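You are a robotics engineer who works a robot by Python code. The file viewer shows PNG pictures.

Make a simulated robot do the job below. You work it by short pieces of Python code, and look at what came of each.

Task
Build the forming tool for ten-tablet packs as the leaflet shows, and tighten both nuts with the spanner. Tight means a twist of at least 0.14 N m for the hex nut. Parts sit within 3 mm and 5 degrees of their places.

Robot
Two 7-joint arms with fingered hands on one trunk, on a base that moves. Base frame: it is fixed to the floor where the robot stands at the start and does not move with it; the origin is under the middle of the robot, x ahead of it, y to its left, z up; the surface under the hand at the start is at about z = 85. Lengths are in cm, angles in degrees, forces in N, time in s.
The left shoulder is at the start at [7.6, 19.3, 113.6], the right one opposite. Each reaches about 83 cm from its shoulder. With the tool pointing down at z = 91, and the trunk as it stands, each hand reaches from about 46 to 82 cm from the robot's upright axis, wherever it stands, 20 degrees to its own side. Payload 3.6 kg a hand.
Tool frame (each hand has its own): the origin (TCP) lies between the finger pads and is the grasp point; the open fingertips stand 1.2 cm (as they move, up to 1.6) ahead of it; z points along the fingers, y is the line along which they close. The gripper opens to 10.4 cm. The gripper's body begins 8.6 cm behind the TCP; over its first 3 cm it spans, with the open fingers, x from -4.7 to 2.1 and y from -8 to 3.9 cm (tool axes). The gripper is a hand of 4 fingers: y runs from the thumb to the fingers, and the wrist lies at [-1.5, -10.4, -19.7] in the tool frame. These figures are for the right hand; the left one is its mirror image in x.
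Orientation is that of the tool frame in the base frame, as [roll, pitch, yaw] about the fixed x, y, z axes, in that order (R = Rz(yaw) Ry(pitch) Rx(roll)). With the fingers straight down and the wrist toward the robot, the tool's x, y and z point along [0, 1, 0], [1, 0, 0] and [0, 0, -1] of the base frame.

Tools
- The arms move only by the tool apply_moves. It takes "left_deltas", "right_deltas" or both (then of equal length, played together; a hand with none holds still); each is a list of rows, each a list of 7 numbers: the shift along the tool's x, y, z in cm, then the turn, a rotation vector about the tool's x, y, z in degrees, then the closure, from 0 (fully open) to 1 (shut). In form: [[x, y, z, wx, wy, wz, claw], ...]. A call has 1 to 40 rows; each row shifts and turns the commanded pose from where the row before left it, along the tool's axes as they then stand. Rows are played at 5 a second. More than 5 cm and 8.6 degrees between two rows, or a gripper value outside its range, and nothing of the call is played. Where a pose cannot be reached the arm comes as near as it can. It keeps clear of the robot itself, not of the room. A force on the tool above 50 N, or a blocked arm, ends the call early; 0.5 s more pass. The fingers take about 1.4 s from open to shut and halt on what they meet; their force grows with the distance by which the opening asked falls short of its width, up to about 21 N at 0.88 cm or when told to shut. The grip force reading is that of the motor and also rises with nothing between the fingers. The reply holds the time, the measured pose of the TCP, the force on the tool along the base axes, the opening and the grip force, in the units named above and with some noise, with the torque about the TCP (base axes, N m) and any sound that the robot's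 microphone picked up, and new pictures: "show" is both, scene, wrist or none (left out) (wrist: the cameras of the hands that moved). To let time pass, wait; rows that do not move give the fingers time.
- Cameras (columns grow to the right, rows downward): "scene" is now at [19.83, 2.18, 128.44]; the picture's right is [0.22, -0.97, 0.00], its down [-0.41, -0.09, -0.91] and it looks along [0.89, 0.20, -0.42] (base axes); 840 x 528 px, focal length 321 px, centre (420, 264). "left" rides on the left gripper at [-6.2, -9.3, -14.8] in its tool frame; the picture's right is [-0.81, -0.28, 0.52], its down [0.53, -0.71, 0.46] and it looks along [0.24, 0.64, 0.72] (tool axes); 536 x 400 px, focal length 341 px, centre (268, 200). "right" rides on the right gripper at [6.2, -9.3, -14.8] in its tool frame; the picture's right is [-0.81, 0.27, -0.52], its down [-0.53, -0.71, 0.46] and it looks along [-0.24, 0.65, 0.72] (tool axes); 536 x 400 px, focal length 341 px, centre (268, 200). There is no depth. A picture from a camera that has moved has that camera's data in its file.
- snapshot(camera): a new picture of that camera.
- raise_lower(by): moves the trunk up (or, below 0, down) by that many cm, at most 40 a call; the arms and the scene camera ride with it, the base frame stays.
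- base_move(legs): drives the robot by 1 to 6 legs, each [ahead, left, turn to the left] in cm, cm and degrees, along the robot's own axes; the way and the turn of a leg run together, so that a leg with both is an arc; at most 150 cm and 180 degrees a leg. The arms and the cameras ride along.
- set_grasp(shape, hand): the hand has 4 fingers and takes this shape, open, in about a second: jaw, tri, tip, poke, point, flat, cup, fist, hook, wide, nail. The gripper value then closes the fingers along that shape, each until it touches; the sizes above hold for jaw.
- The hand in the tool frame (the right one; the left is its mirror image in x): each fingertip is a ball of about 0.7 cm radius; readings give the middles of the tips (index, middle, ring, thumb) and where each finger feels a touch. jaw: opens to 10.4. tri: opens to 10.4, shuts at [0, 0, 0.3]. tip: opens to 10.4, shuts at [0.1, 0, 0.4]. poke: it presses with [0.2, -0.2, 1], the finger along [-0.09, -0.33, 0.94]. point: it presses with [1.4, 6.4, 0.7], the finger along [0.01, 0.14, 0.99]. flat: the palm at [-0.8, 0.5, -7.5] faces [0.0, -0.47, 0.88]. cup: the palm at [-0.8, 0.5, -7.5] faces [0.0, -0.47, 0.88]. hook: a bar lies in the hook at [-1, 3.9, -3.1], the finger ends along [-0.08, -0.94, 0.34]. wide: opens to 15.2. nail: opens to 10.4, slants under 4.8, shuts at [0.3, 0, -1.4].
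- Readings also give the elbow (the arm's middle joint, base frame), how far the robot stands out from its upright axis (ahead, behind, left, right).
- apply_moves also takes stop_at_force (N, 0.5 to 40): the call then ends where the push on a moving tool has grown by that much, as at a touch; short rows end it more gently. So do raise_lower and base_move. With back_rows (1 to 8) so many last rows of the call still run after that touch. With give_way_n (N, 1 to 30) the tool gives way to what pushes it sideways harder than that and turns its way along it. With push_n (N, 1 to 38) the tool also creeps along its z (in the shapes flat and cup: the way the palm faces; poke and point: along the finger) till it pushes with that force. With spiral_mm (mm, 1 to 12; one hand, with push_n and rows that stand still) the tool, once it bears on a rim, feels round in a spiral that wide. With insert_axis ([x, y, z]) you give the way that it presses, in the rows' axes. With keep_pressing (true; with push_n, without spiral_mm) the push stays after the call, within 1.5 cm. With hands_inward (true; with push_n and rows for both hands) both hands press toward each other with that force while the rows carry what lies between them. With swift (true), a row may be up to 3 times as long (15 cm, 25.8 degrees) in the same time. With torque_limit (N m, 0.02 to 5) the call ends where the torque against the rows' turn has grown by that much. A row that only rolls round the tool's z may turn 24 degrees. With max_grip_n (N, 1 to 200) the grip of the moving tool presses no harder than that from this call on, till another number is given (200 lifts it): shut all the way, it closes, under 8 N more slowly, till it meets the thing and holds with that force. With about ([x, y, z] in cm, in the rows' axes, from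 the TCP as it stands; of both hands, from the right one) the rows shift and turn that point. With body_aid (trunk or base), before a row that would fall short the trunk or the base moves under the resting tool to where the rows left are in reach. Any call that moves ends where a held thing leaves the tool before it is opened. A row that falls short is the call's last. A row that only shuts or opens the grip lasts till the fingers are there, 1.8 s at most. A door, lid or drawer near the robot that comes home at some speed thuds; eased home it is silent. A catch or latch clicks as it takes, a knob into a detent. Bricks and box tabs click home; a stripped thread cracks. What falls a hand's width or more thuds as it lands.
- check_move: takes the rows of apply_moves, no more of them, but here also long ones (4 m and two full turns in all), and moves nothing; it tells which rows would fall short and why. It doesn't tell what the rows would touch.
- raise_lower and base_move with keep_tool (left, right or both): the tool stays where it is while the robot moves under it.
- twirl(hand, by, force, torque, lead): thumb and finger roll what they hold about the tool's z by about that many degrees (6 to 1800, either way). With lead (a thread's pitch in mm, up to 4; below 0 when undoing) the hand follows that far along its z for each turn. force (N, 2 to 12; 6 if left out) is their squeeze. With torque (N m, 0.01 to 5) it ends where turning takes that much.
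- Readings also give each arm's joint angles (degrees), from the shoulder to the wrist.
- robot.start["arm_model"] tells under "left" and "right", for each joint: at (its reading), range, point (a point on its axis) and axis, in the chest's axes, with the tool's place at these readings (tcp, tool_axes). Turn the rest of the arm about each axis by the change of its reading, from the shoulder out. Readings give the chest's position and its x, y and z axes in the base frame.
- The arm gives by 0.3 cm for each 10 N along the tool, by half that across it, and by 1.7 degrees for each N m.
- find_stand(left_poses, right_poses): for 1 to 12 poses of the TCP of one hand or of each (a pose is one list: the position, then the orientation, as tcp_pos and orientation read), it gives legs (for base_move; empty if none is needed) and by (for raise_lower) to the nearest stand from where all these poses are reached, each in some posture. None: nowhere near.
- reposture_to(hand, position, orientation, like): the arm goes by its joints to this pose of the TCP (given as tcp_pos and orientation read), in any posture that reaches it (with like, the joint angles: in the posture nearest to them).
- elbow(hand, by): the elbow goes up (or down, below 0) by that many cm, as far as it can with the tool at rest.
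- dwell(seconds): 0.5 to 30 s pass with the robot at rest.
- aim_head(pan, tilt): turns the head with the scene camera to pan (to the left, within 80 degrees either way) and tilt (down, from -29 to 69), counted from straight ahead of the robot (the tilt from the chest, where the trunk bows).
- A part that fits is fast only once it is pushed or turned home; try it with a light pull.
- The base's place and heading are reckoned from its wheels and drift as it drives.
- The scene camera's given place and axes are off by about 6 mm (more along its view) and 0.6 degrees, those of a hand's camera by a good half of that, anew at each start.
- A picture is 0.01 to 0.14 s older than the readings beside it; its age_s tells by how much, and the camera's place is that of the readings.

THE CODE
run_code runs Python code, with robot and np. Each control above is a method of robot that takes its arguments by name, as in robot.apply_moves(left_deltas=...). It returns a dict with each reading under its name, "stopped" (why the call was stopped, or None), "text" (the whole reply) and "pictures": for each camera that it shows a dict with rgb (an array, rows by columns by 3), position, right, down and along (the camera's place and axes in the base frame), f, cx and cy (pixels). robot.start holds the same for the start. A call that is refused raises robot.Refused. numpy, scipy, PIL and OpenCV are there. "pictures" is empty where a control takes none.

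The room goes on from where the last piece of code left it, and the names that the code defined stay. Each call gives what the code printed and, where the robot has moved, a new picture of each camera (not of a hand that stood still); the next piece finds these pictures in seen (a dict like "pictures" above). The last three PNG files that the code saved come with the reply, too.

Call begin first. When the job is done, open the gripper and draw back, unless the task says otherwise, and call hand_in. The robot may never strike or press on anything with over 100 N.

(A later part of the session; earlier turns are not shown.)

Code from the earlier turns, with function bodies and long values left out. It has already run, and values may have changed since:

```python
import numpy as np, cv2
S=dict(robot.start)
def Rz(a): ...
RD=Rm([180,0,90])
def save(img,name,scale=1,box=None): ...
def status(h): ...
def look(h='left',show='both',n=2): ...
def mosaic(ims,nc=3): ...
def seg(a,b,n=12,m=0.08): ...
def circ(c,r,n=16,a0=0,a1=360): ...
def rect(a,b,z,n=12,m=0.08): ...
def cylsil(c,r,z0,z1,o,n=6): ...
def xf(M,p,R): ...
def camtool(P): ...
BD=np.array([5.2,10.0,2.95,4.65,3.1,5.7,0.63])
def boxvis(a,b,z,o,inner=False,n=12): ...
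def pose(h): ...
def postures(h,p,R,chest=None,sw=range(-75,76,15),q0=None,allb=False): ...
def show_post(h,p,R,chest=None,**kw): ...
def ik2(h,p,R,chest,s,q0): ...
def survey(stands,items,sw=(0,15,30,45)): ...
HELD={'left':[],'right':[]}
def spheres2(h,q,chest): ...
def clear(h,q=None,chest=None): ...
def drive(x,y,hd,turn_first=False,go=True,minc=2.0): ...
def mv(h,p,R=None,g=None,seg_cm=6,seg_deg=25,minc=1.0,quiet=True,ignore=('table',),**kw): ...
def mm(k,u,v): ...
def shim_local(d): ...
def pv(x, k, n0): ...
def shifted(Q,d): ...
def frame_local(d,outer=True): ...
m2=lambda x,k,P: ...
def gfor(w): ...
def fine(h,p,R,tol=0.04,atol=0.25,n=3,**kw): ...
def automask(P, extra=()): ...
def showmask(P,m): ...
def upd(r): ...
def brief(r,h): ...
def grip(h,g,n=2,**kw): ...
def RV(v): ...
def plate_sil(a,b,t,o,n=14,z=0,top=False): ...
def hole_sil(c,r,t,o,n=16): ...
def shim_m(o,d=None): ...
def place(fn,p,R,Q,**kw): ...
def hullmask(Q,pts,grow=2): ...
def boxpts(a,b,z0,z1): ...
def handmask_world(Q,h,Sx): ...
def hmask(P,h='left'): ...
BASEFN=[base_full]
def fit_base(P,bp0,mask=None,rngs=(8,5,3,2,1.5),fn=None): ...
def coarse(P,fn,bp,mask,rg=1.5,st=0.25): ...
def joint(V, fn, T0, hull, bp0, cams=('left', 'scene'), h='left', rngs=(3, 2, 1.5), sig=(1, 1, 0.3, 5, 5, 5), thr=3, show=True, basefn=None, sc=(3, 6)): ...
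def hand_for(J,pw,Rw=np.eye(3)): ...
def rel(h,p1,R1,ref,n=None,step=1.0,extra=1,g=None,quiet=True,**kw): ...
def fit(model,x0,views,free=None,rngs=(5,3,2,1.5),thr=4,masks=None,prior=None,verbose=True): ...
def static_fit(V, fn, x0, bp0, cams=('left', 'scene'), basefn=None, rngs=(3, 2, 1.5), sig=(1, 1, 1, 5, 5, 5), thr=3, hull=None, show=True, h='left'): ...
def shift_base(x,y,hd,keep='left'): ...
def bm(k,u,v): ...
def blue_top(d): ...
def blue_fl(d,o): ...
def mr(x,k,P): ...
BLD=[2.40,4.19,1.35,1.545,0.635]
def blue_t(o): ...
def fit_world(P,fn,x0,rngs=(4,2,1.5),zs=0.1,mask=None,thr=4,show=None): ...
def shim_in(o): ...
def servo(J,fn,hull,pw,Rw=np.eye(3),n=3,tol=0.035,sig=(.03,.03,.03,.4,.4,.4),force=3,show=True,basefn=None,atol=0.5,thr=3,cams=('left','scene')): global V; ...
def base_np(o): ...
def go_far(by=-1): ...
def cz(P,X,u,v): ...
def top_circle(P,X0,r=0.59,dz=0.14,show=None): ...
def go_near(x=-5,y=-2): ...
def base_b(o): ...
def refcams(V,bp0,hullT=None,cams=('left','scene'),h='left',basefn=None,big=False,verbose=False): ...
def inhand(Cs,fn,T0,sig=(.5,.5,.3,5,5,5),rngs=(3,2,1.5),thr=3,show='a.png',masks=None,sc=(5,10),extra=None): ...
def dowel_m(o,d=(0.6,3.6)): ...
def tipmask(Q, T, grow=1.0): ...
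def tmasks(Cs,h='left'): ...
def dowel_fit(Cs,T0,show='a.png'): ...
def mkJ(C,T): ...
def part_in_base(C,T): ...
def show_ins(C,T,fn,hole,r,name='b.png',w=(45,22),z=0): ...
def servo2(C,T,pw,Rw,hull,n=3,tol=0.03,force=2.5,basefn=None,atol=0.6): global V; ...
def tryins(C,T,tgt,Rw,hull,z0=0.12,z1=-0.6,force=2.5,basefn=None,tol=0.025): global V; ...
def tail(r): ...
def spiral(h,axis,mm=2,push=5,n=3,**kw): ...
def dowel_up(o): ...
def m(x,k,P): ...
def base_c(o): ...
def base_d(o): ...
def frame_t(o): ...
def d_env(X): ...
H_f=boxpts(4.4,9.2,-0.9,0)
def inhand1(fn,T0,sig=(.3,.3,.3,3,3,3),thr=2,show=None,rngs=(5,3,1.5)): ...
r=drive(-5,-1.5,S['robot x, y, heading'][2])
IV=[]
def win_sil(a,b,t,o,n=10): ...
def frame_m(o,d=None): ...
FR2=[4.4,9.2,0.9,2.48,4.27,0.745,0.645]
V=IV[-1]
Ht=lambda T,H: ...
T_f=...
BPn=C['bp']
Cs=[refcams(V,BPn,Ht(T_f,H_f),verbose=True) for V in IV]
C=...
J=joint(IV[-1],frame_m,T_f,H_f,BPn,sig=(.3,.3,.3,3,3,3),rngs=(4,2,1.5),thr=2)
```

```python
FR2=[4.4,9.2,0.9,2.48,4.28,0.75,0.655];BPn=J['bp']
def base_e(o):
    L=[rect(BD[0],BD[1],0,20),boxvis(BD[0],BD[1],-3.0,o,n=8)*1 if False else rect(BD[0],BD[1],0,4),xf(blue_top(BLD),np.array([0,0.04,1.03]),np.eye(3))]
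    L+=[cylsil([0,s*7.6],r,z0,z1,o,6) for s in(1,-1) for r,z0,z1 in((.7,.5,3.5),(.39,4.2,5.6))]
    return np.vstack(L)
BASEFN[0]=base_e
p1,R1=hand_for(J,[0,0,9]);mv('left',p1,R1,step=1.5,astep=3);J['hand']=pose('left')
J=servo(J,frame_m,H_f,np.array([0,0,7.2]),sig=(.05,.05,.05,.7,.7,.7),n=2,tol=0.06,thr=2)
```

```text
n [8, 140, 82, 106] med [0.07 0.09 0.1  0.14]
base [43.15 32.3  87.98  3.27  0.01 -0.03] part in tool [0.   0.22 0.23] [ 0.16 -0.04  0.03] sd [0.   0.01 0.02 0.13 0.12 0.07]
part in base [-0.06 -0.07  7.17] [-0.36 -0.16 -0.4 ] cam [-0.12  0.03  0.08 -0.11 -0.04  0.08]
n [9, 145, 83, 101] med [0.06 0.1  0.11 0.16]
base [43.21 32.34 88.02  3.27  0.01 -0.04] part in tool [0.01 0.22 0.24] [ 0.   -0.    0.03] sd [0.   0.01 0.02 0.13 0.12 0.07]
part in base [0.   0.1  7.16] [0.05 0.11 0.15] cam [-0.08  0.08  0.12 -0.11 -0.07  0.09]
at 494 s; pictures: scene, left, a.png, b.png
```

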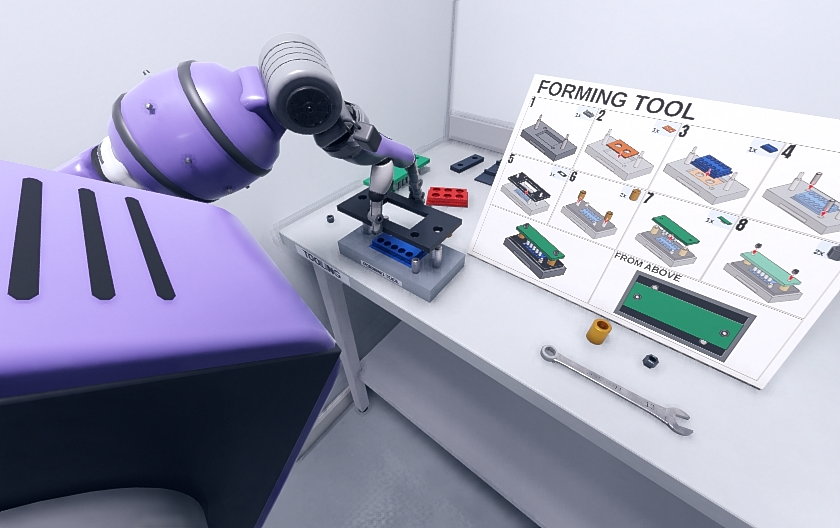

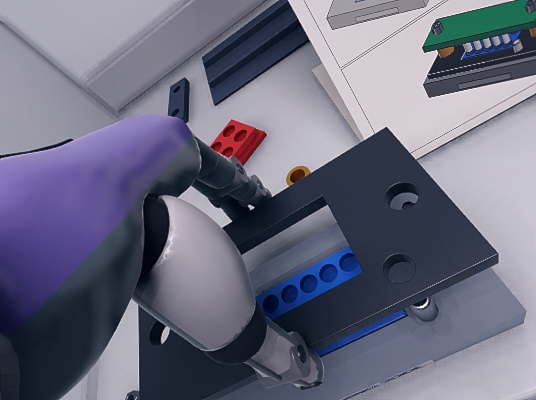

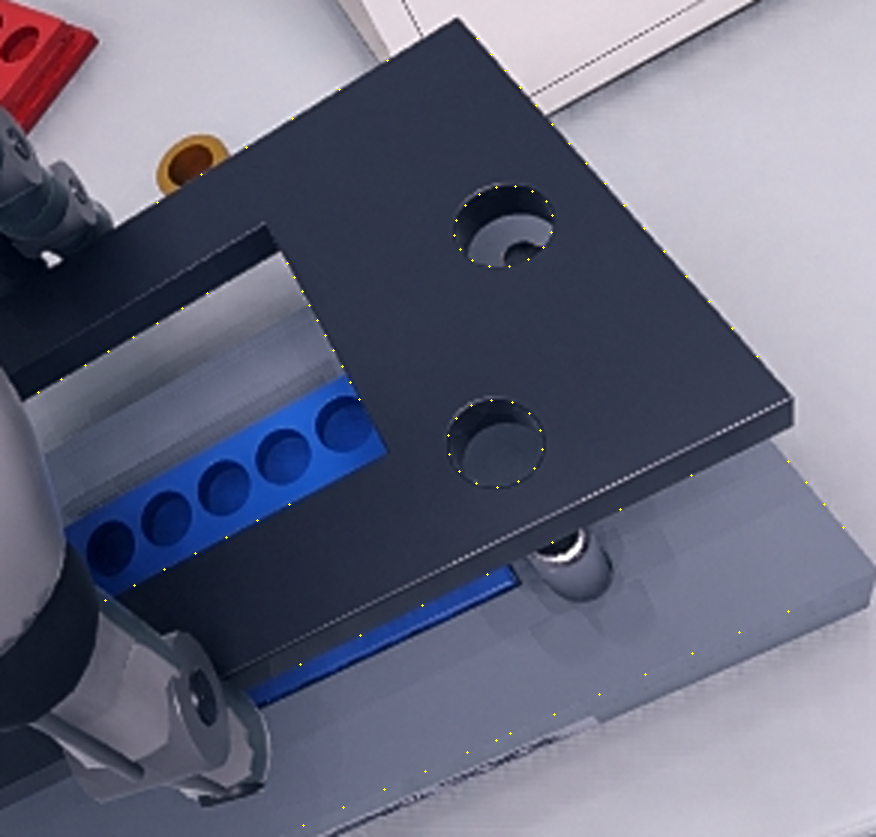

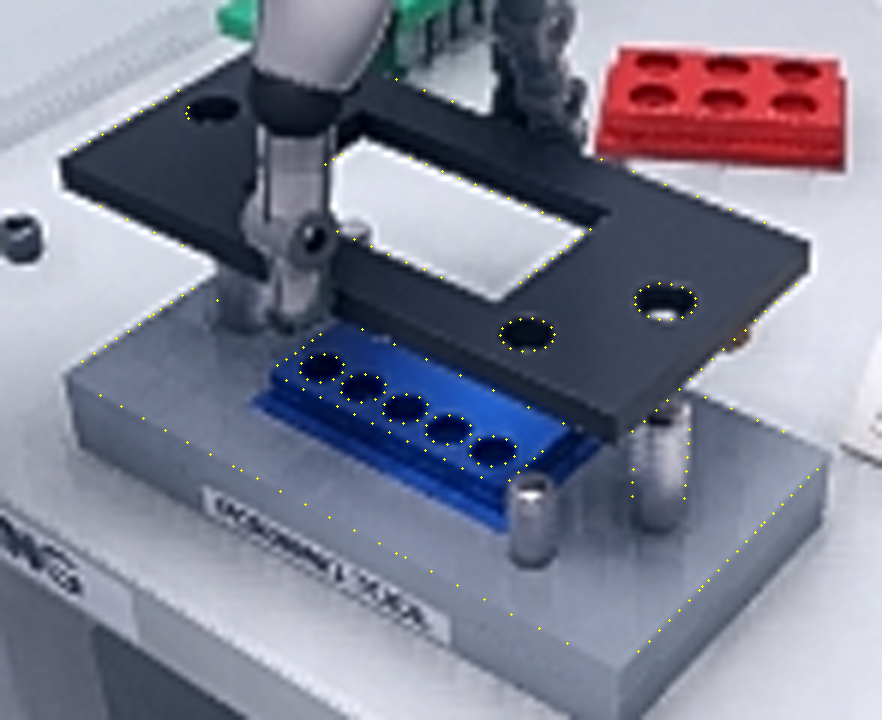

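```python
import inspect
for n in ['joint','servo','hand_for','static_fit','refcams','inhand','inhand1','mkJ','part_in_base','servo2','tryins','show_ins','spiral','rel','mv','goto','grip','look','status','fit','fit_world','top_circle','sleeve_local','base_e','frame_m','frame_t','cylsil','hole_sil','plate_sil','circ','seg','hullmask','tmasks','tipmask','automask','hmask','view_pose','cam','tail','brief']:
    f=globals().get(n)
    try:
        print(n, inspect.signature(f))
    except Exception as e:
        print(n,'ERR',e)
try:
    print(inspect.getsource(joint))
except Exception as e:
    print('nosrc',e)
print(J.keys())
print(pose('left'))
```

```text
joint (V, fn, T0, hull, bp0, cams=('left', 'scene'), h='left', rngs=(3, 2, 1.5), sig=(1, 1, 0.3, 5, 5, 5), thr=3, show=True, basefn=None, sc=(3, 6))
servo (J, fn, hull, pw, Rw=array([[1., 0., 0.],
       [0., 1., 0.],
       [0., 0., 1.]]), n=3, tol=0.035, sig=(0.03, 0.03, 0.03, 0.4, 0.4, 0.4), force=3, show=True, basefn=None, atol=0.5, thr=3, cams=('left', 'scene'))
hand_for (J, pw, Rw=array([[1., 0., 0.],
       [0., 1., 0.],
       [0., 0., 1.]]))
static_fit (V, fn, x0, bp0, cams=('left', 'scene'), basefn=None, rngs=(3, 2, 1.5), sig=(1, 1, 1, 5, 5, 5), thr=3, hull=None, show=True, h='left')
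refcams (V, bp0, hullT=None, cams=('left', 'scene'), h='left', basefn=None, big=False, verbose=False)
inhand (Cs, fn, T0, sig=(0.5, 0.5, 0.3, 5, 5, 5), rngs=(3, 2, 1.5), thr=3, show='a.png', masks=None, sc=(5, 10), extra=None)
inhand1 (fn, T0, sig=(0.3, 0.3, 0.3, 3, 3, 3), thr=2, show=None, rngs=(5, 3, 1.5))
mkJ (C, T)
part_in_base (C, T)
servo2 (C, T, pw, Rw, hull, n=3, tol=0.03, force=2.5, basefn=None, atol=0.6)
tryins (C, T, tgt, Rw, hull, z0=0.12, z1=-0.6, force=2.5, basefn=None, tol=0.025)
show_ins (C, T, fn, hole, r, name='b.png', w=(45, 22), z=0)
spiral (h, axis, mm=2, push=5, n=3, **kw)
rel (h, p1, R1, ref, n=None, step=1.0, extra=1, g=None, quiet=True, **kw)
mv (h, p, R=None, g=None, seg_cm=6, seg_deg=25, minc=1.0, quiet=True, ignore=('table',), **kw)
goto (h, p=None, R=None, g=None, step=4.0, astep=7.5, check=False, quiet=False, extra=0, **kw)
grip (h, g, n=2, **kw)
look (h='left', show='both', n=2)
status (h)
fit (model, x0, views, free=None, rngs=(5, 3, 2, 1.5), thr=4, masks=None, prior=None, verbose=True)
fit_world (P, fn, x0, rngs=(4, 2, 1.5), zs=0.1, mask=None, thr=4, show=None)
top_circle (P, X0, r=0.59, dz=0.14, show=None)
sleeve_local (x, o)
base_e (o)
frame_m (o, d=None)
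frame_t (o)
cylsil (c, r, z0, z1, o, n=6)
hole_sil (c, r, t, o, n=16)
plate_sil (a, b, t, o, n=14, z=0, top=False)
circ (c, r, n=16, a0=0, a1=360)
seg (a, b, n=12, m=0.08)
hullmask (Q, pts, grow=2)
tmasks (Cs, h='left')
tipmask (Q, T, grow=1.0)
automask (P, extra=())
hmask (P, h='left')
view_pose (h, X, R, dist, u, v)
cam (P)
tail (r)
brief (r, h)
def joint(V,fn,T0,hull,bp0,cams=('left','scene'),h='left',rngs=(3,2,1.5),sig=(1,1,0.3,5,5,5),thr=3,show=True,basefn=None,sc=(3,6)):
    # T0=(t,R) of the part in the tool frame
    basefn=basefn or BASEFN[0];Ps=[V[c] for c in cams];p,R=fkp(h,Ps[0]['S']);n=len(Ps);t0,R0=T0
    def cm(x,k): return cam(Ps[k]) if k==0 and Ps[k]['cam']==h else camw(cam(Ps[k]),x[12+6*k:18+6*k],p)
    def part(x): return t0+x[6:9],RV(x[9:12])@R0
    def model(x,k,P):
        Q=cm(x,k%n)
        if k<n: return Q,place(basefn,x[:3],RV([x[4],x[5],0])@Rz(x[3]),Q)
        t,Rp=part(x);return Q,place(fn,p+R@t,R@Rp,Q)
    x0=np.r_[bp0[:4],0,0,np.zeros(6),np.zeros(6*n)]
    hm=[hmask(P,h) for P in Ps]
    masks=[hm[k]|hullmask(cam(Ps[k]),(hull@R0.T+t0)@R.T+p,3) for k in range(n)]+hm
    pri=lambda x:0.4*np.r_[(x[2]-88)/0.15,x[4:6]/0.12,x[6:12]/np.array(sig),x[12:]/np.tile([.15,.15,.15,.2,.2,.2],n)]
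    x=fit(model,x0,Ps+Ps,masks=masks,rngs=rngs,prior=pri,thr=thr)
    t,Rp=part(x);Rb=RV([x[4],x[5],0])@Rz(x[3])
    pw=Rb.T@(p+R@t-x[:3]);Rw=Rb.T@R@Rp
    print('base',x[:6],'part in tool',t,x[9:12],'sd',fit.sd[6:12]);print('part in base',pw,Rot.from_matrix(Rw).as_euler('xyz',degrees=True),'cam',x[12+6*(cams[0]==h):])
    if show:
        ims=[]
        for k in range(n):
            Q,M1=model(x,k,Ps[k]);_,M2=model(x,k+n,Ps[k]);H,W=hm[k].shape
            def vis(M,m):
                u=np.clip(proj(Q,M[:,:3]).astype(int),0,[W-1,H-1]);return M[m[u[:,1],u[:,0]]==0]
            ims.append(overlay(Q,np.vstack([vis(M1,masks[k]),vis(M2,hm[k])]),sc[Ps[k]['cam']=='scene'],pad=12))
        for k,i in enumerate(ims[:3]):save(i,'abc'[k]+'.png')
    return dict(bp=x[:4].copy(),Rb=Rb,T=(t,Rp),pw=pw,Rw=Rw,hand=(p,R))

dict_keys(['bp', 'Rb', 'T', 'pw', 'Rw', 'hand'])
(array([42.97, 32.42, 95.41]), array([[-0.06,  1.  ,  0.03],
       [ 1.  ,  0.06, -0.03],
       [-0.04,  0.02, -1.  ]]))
at 494 s; pictures: none, as the robot has not moved
```

```python
J=servo(J,frame_m,H_f,np.array([0,0,5.2]),sig=(.05,.05,.05,.7,.7,.7),thr=2)
brief(S|{'stopped':None},'left')
```

```text
n [10, 63, 79, 102] med [0.05 0.05 0.11 0.16]
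base [43.14 32.3  87.93  3.23  0.02 -0.02] part in tool [0.   0.22 0.24] [-0.06  0.17 -0.03] sd [0.   0.01 0.02 0.14 0.13 0.08]
part in base [-0.03  0.04  5.23] [0.18 0.21 0.15] cam [-0.14  0.04  0.03 -0.06 -0.03  0.04]
n [9, 62, 80, 100] med [0.04 0.04 0.08 0.17]
base [43.16 32.26 88.    3.25  0.02 -0.02] part in tool [-0.    0.21  0.23] [ 0.02  0.16 -0.03] sd [0.   0.01 0.02 0.13 0.13 0.07]
part in base [-0.01  0.05  5.22] [-0.13 -0.15 -0.31] cam [-0.12 -0.01  0.1  -0.07 -0.01  0.09]
n [13, 64, 82, 100] med [0.04 0.05 0.12 0.19]
base [43.16 32.3  87.96  3.25  0.05 -0.02] part in tool [0.   0.21 0.23] [-0.01 -0.2   0.02] sd [0.   0.01 0.02 0.14 0.13 0.08]
part in base [ 0.05 -0.02  5.23] [0.15 0.21 0.12] cam [-0.14  0.01  0.08 -0.08 -0.01  0.06]
left fk [42.99 32.27 93.42] [178.85   2.08  93.56] F [0.7, 0.4, -2.1] T [0.0, 0.02, -0.01] open 9.31 gf 12.4 touch [[-0.79, 4.62, 0.25], [0.97, 4.54, 0.54], None, [0.0, -4.22, 0.22]] stopped None []
at 498 s; pictures: scene, left, a.png, b.png
```

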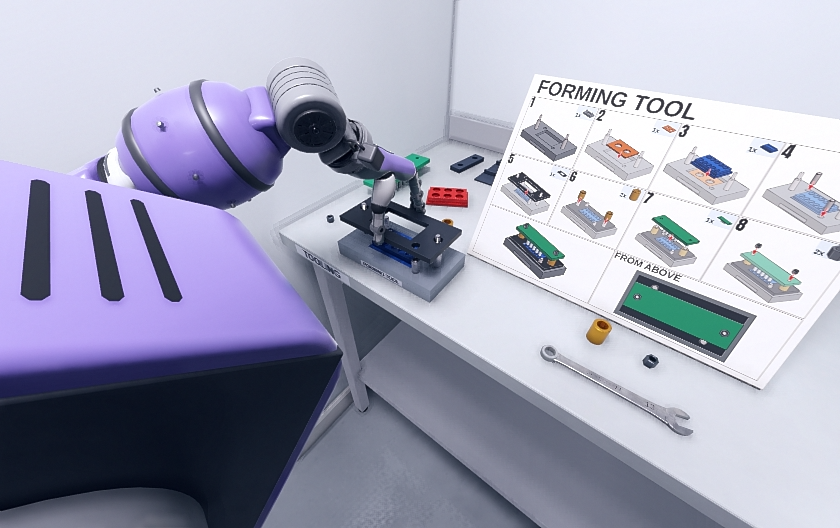

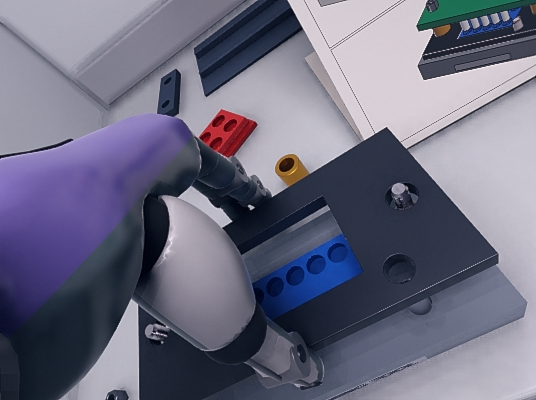

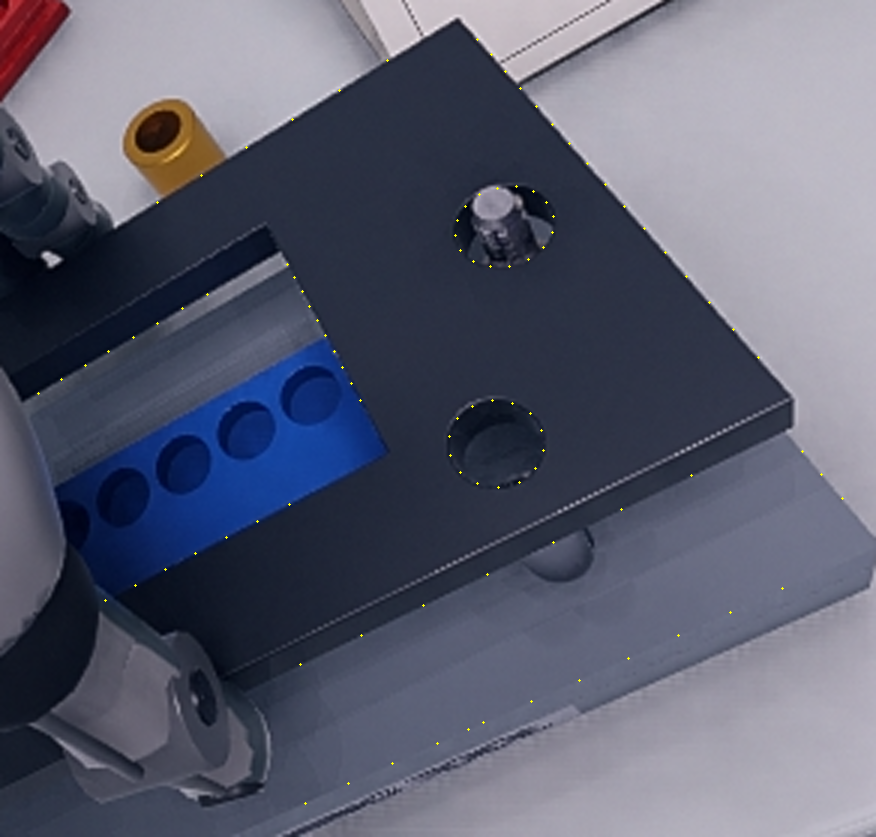

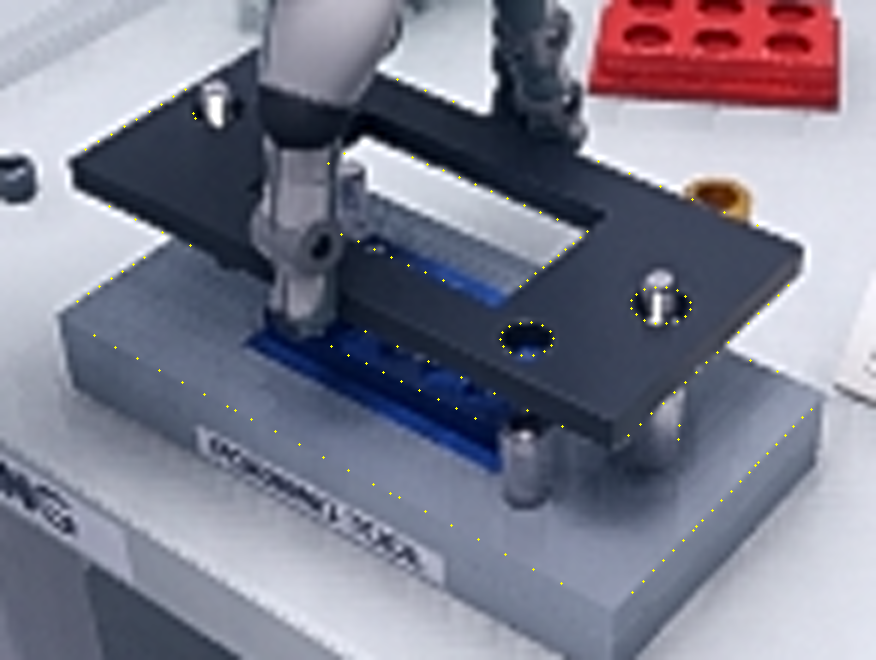

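```python
J=servo(J,frame_m,H_f,np.array([0,0,4.8]),sig=(.05,.05,.05,.7,.7,.7),thr=2,tol=0.025,atol=0.25,show=False)
r=rel('left',*hand_for(J,np.array([0,0,3.6])),J['hand'],step=0.12,stop_at_force=2.5,quiet=False)
V=look();J=joint(V,frame_m,J['T'],H_f,J['bp'],sig=(.05,.05,.05,.7,.7,.7),thr=2,rngs=(4,3,2,1.5))
```

```text
n [14, 57, 76, 95] med [0.04 0.04 0.11 0.16]
base [43.14 32.29 87.95  3.31  0.01 -0.02] part in tool [0.   0.21 0.23] [0.02 0.15 0.02] sd [0.   0.01 0.02 0.14 0.13 0.08]
part in base [-0.04  0.01  4.78] [ 0.13 -0.41  0.12] cam [-0.15  0.02  0.06 -0.08 -0.05  0.08]
n [13, 57, 79, 102] med [0.04 0.05 0.12 0.17]
base [43.16 32.32 87.95  3.28  0.04 -0.02] part in tool [0.   0.21 0.23] [ 0.03 -0.07 -0.02] sd [0.   0.01 0.02 0.14 0.13 0.08]
part in base [ 0.01 -0.08  4.8 ] [-0.21  0.02 -0.34] cam [-0.14  0.03  0.08 -0.07 -0.07  0.07]
n [13, 55, 77, 95] med [0.03 0.04 0.1  0.17]
base [43.08 32.31 87.89  3.21  0.03 -0.01] part in tool [-0.    0.22  0.23] [-0.    0.01 -0.02] sd [0.   0.01 0.02 0.14 0.13 0.08]
part in base [-0.01  0.01  4.77] [0.22 0.47 0.21] cam [-0.2   0.02 -0.   -0.05 -0.03  0.01]
left fk [43.15 32.31 91.69] [178.26   2.22  93.56] F [-1.1, -0.1, -2.5] T [-0.01, -0.02, 0.0] open 9.3 gf 12.2 touch [[-0.77, 4.54, 0.37], [0.96, 4.61, 0.45], None, [0.02, -4.24, 0.14]] stopped None []
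n [13, 49, 77, 92] med [0.25 0.31 0.1  0.13]
base [43.03 32.27 88.06  2.06  0.05 -0.  ] part in tool [0.01 0.2  0.27] [0.62 0.19 0.06] sd [0.   0.01 0.02 0.15 0.14 0.08]
part in base [0.33 0.04 3.36] [0.28 0.26 1.28] cam [-0.13 -0.04  0.2  -0.02  0.05 -0.07]
at 504 s; pictures: scene, left, a.png, b.png
```

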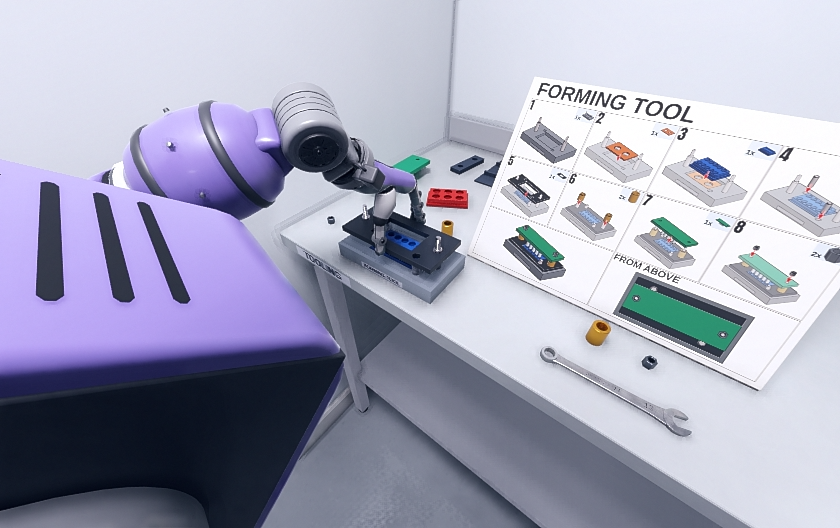

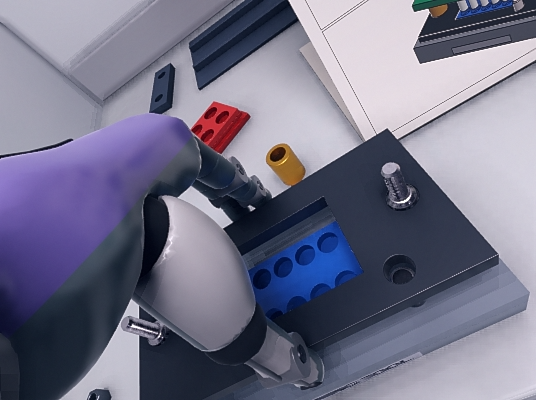

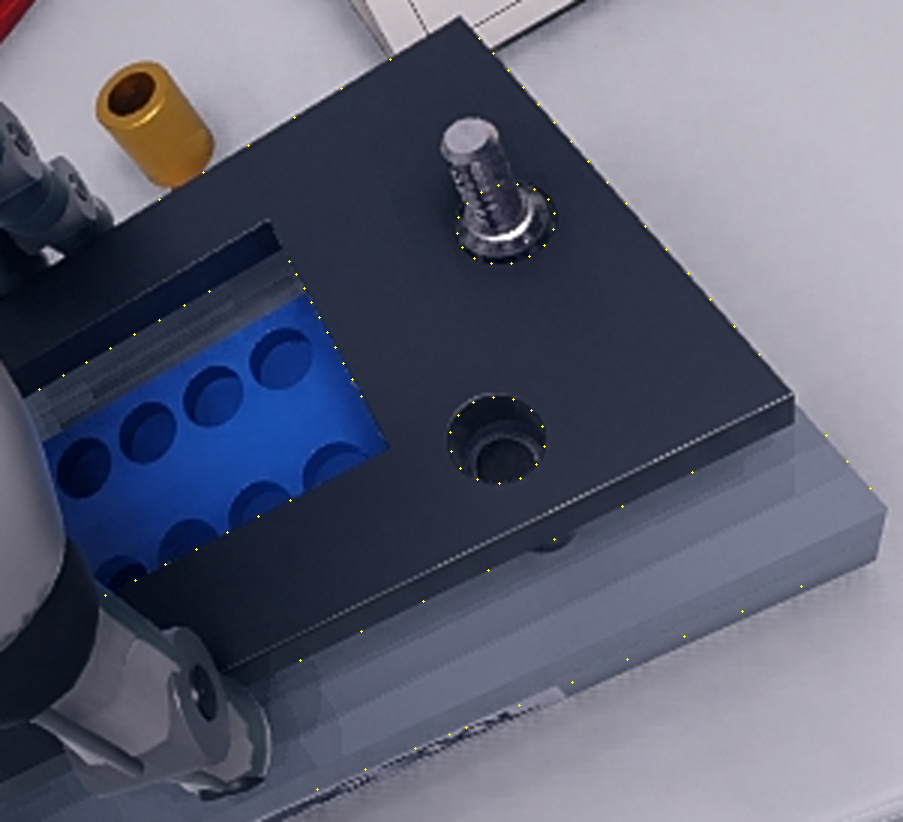

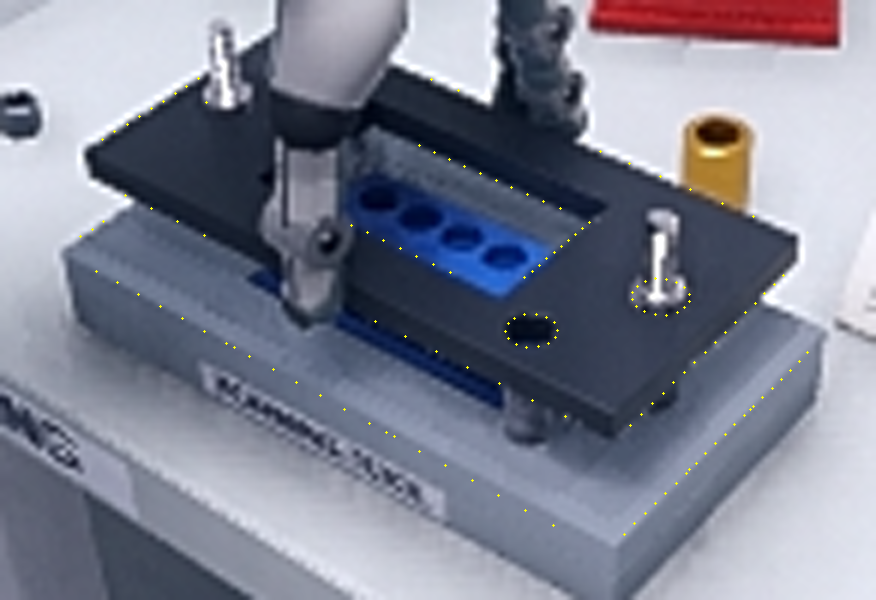

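```python
p,R=pose('left')
r=rel('left',p+[0,0,-1.3],R,(p,R),step=0.13,stop_at_force=3,quiet=False)
V=look();J=joint(V,frame_m,(np.array([0,0.21,0.23]),J['T'][1]),H_f,np.array([43.15,32.3,87.95,3.27]),sig=(.05,.05,.05,.7,.7,.7),thr=2,rngs=(3,2,1.5))
```

```text
left fk [43.12 32.31 90.39] [178.32   2.24  93.58] F [-0.1, 0.0, -2.8] T [0.02, 0.02, -0.02] open 9.3 gf 12.0 touch [[-0.78, 4.64, 0.39], [0.96, 4.6, 0.45], None, [-0.01, -4.22, 0.16]] stopped None []
n [35, 46, 71, 89] med [0.04 0.09 0.1  0.13]
base [43.27 32.27 87.9   3.31  0.04 -0.01] part in tool [0.01 0.19 0.3 ] [0.13 0.29 0.  ] sd [0.   0.01 0.02 0.15 0.14 0.08]
part in base [0.03 0.02 2.18] [0.48 0.51 0.03] cam [-0.03 -0.01  0.04 -0.07 -0.07  0.07]
at 507 s; pictures: scene, left, a.png, b.png
```

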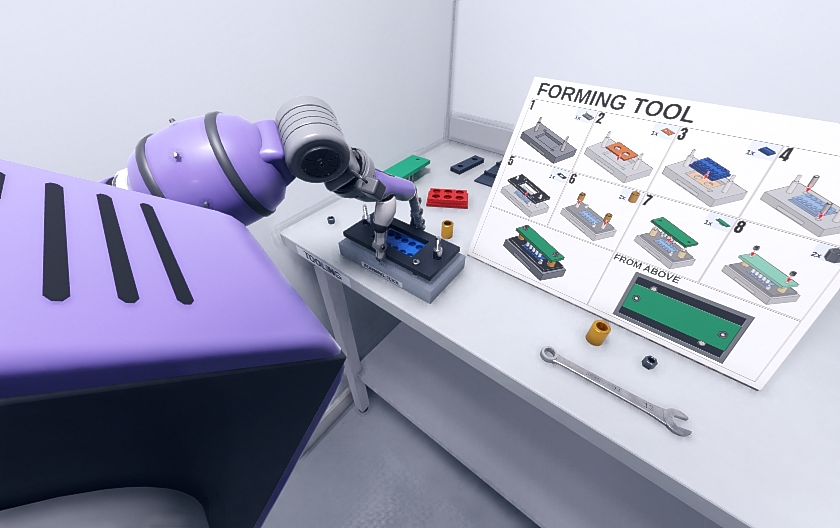

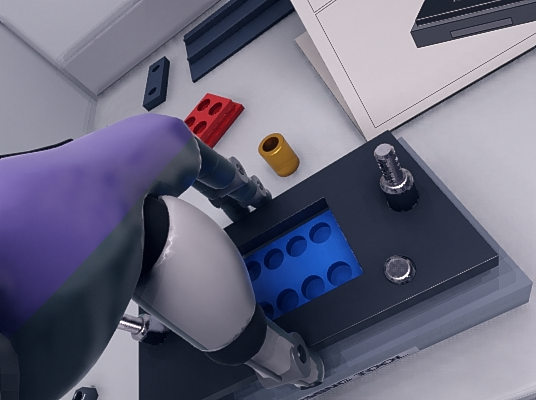

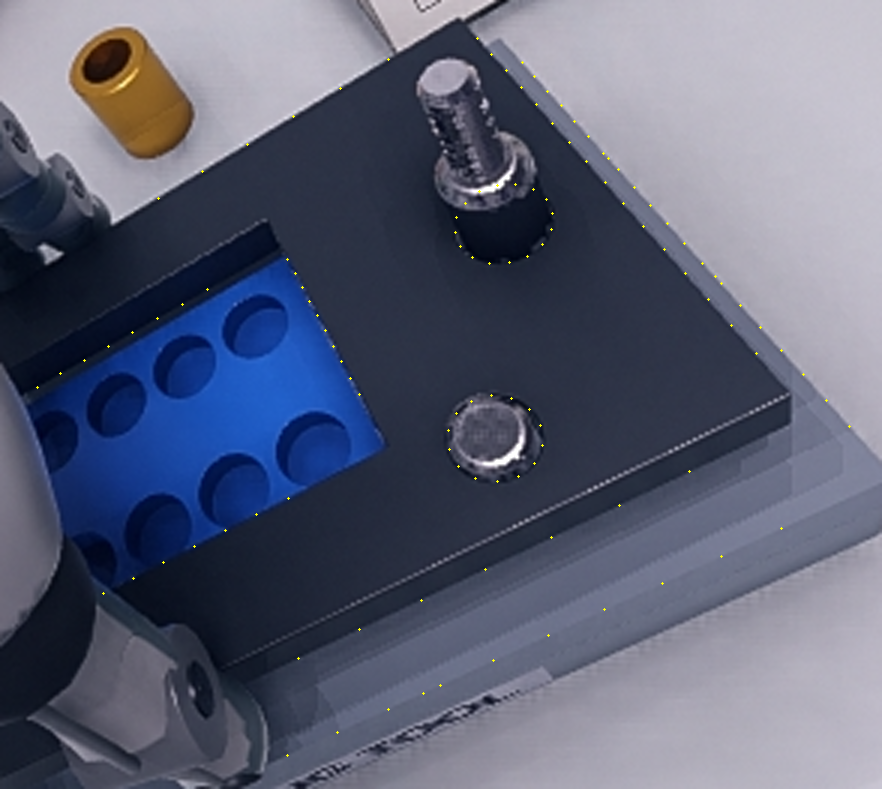

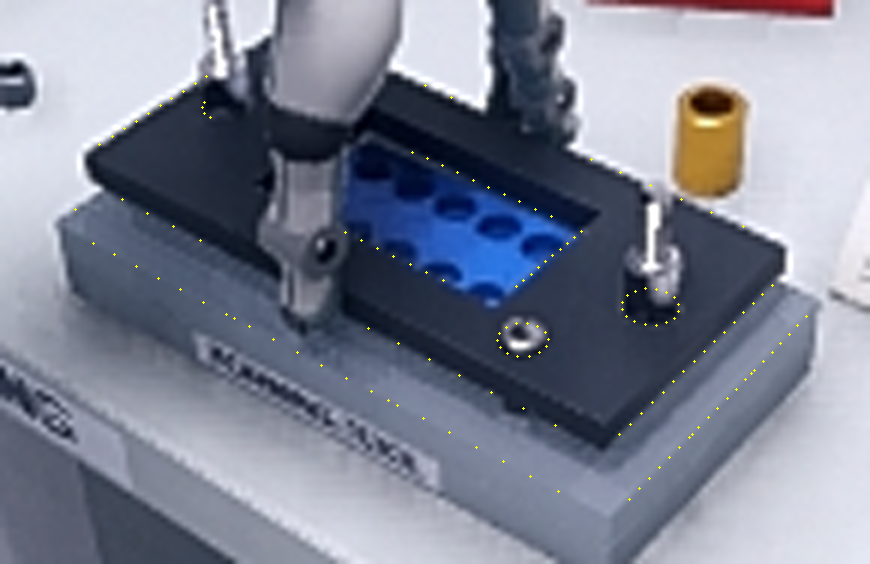

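```python
p,R=pose('left')
r=rel('left',p+[0,0,-1.4],R,(p,R),step=0.1,stop_at_force=3,quiet=False)
V=look();J=joint(V,frame_m,J['T'],H_f,J['bp'],sig=(.05,.05,.1,.7,.7,.7),thr=2,rngs=(3,2,1.5))
```

```text
left fk [43.15 32.25 89.8 ] [178.35   2.25  93.58] F [-0.6, -0.4, -3.3] T [0.04, 0.0, 0.01] open 9.0 gf 12.4 touch [[-0.78, 4.69, 0.33], [0.87, 4.66, 0.39], None, [0.05, -4.21, 0.23]] stopped stopped in row 9 (left hand): the force on the tool changed by as much as was asked; the commanded pose now lies on the row's line, as far along as the tool got []
n [35, 33, 66, 94] med [0.1  0.1  0.11 0.11]
base [43.31 32.25 87.9   3.39 -0.03 -0.02] part in tool [0.03 0.13 0.24] [-0.4   0.95  0.23] sd [0.01 0.01 0.03 0.16 0.17 0.08]
part in base [-0.07 -0.02  1.61] [ 1.55  0.24 -0.15] cam [-0.02  0.01 -0.04 -0.07  0.02 -0.03]
at 510 s; pictures: scene, left, a.png, b.png
```

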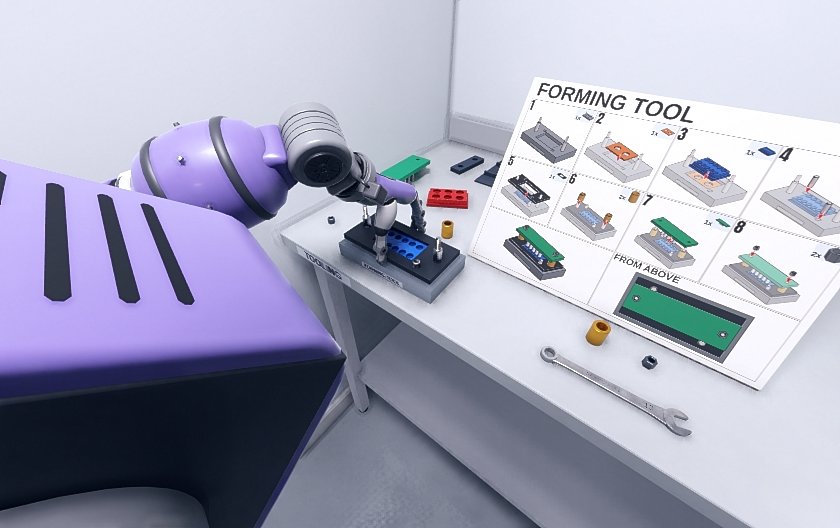

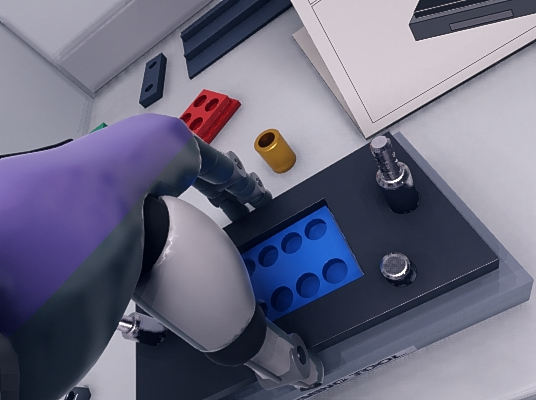

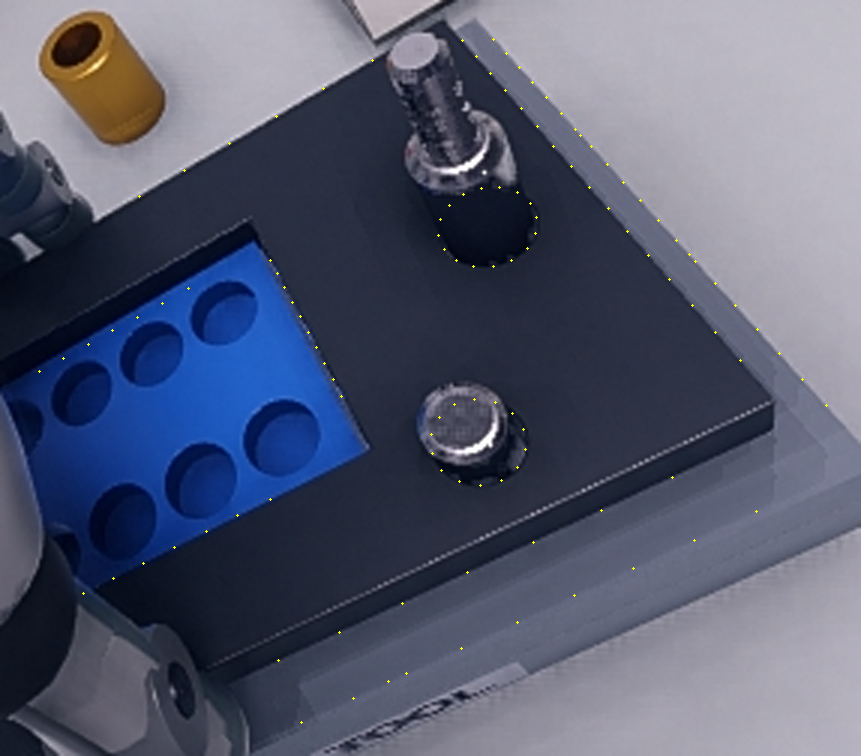

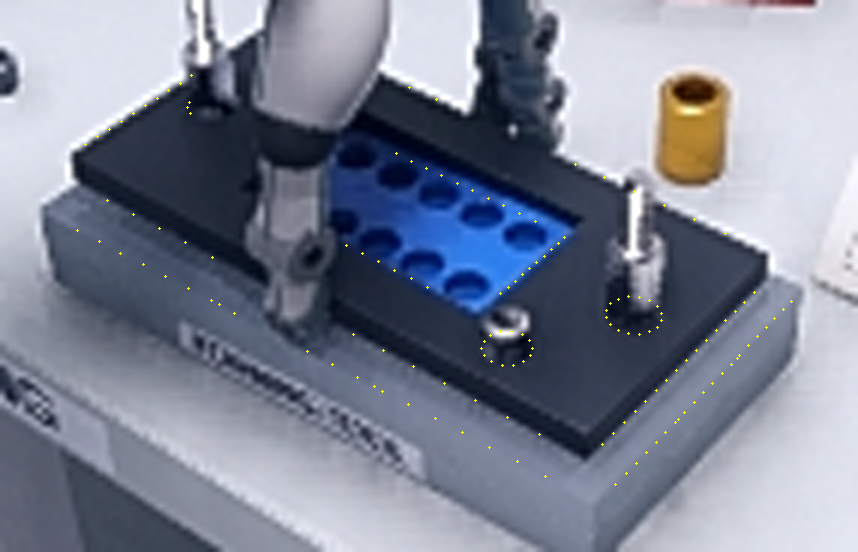

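```python
p,R=pose('left')
r=rel('left',p+[0.03,0.03,-0.7],R,(p,R),step=0.06,stop_at_force=4,quiet=False)
V=look();J=joint(V,frame_m,J['T'],H_f,J['bp'],sig=(.1,.1,.2,1.5,1.5,.7),thr=2,rngs=(4,3,2,1.5))
```

```text
left fk [43.12 32.2  89.24] [178.35   2.21  93.52] F [-2.9, 0.3, -2.5] T [-0.01, 0.04, -0.02] open 9.05 gf 12.0 touch [[-0.76, 4.45, 0.41], [0.95, 4.55, 0.53], None, [0.08, -4.31, 0.32]] stopped stopped in row 13 (left hand): the force on the tool changed by as much as was asked; the commanded pose now lies on the row's line, as far along as the tool got []
n [33, 28, 63, 89] med [0.05 0.42 0.18 0.19]
base [43.36 32.08 87.4   3.32  0.07 -0.04] part in tool [ 0.11  0.05 -0.01] [ 1.53 -2.5  -0.06] sd [0.   0.01 0.03 0.26 0.2  0.08]
part in base [-0.21  0.23  1.84] [-1.07  1.67 -0.33] cam [ 0.09  0.26  0.05 -0.25  0.2   0.02]
at 514 s; pictures: scene, left, a.png, b.png
```

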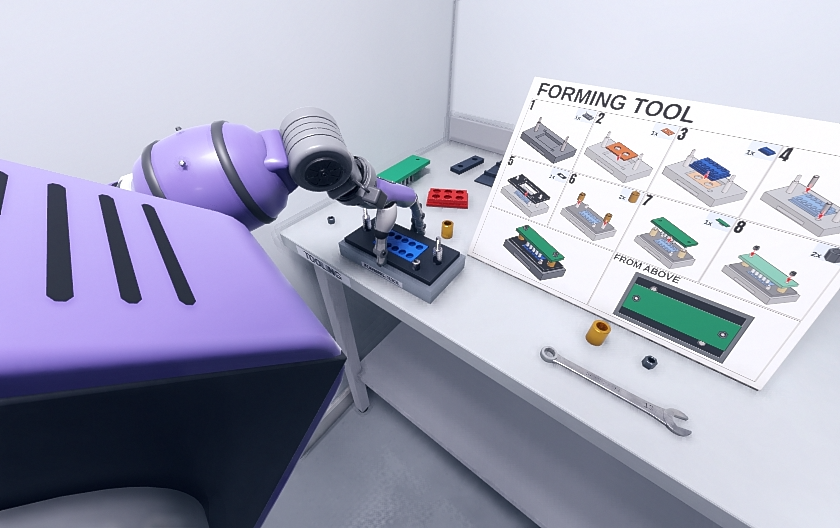

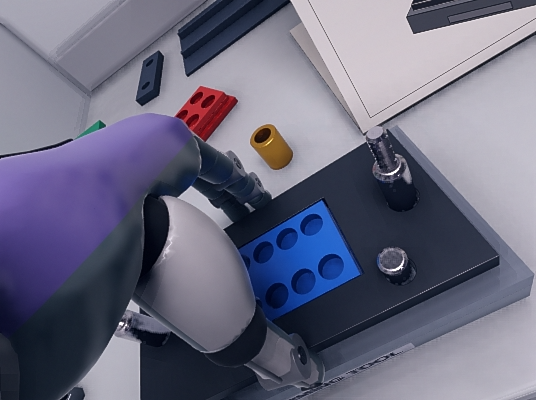

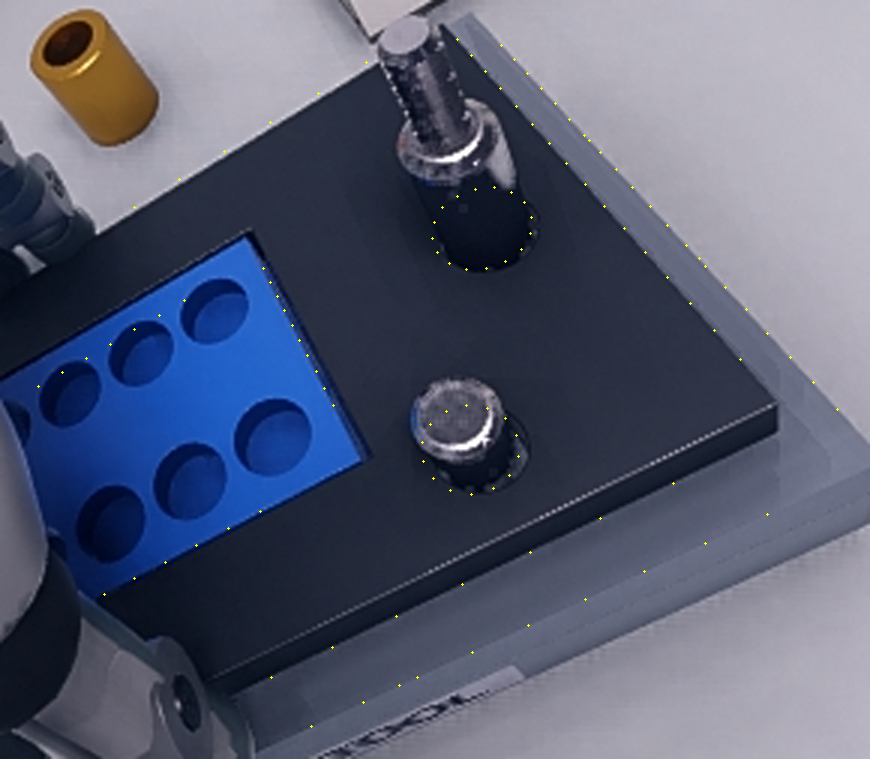

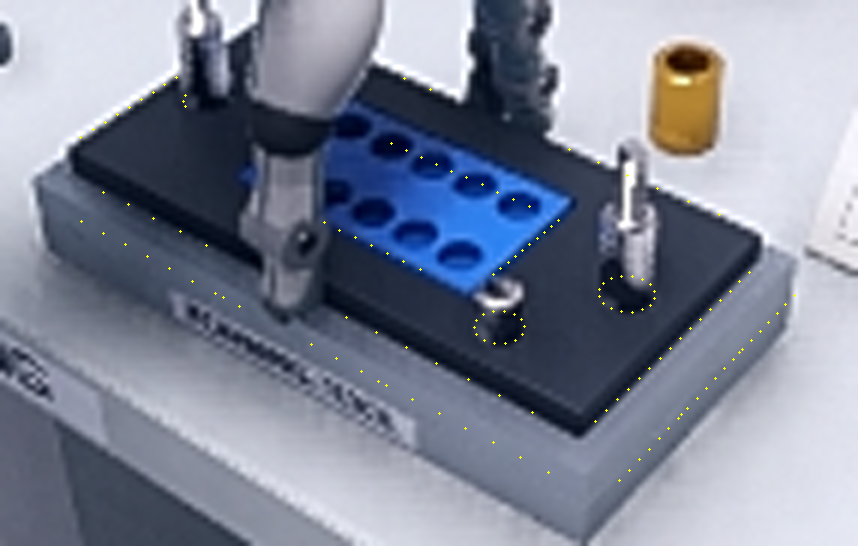

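```python
grip('left',0.0,n=4);HELD['left']=[]
p,R=pose('left')
r=rel('left',p+[0,0,7],R,(p,R),step=1.0,stop_at_force=5,quiet=False)
V=look()
def base_f(o):
    L=[rect(BD[0],BD[1],0,20)]
    L+=[cylsil([0,s*7.6],r,z0,z1,o,6) for s in(1,-1) for r,z0,z1 in((.39,4.2,5.6),)]
    return np.vstack(L)
J=static_fit(V,frame_m,[0,0,0.9,0,0,0],np.array([43.2,32.3,87.95,3.27]),basefn=base_f,sig=(.3,.3,.5,2,2,2),thr=2,rngs=(4,3,2,1.5),hull=H_f)
```

```text
left fk [43.16 32.16 89.21] [178.24   2.29  93.52] F [-0.9, 0.3, 0.3] T [0.02, 0.02, -0.02] open 9.56 gf 0.0 touch None stopped None []
left fk [43.18 32.23 96.26] [178.27   2.18  93.56] F [-0.2, 0.4, 1.3] T [-0.02, -0.02, -0.01] open 9.56 gf 0.1 touch None stopped None []
n [31, 32, 75, 124] med [0.05 0.32 0.14 0.22]
base [43.39 32.13 87.35  3.3  -0.02 -0.05] part in tool [ 0.35 -0.22  6.82] [ 1.36 -0.4   0.12] sd [0.01 0.01 0.03 0.21 0.18 0.08]
part in base [-0.17  0.17  2.1 ] [-0.38  1.41 -0.22] cam [0.17 0.23 0.27 0.11 0.23 0.01]
at 520 s; pictures: scene, left, a.png, b.png
```

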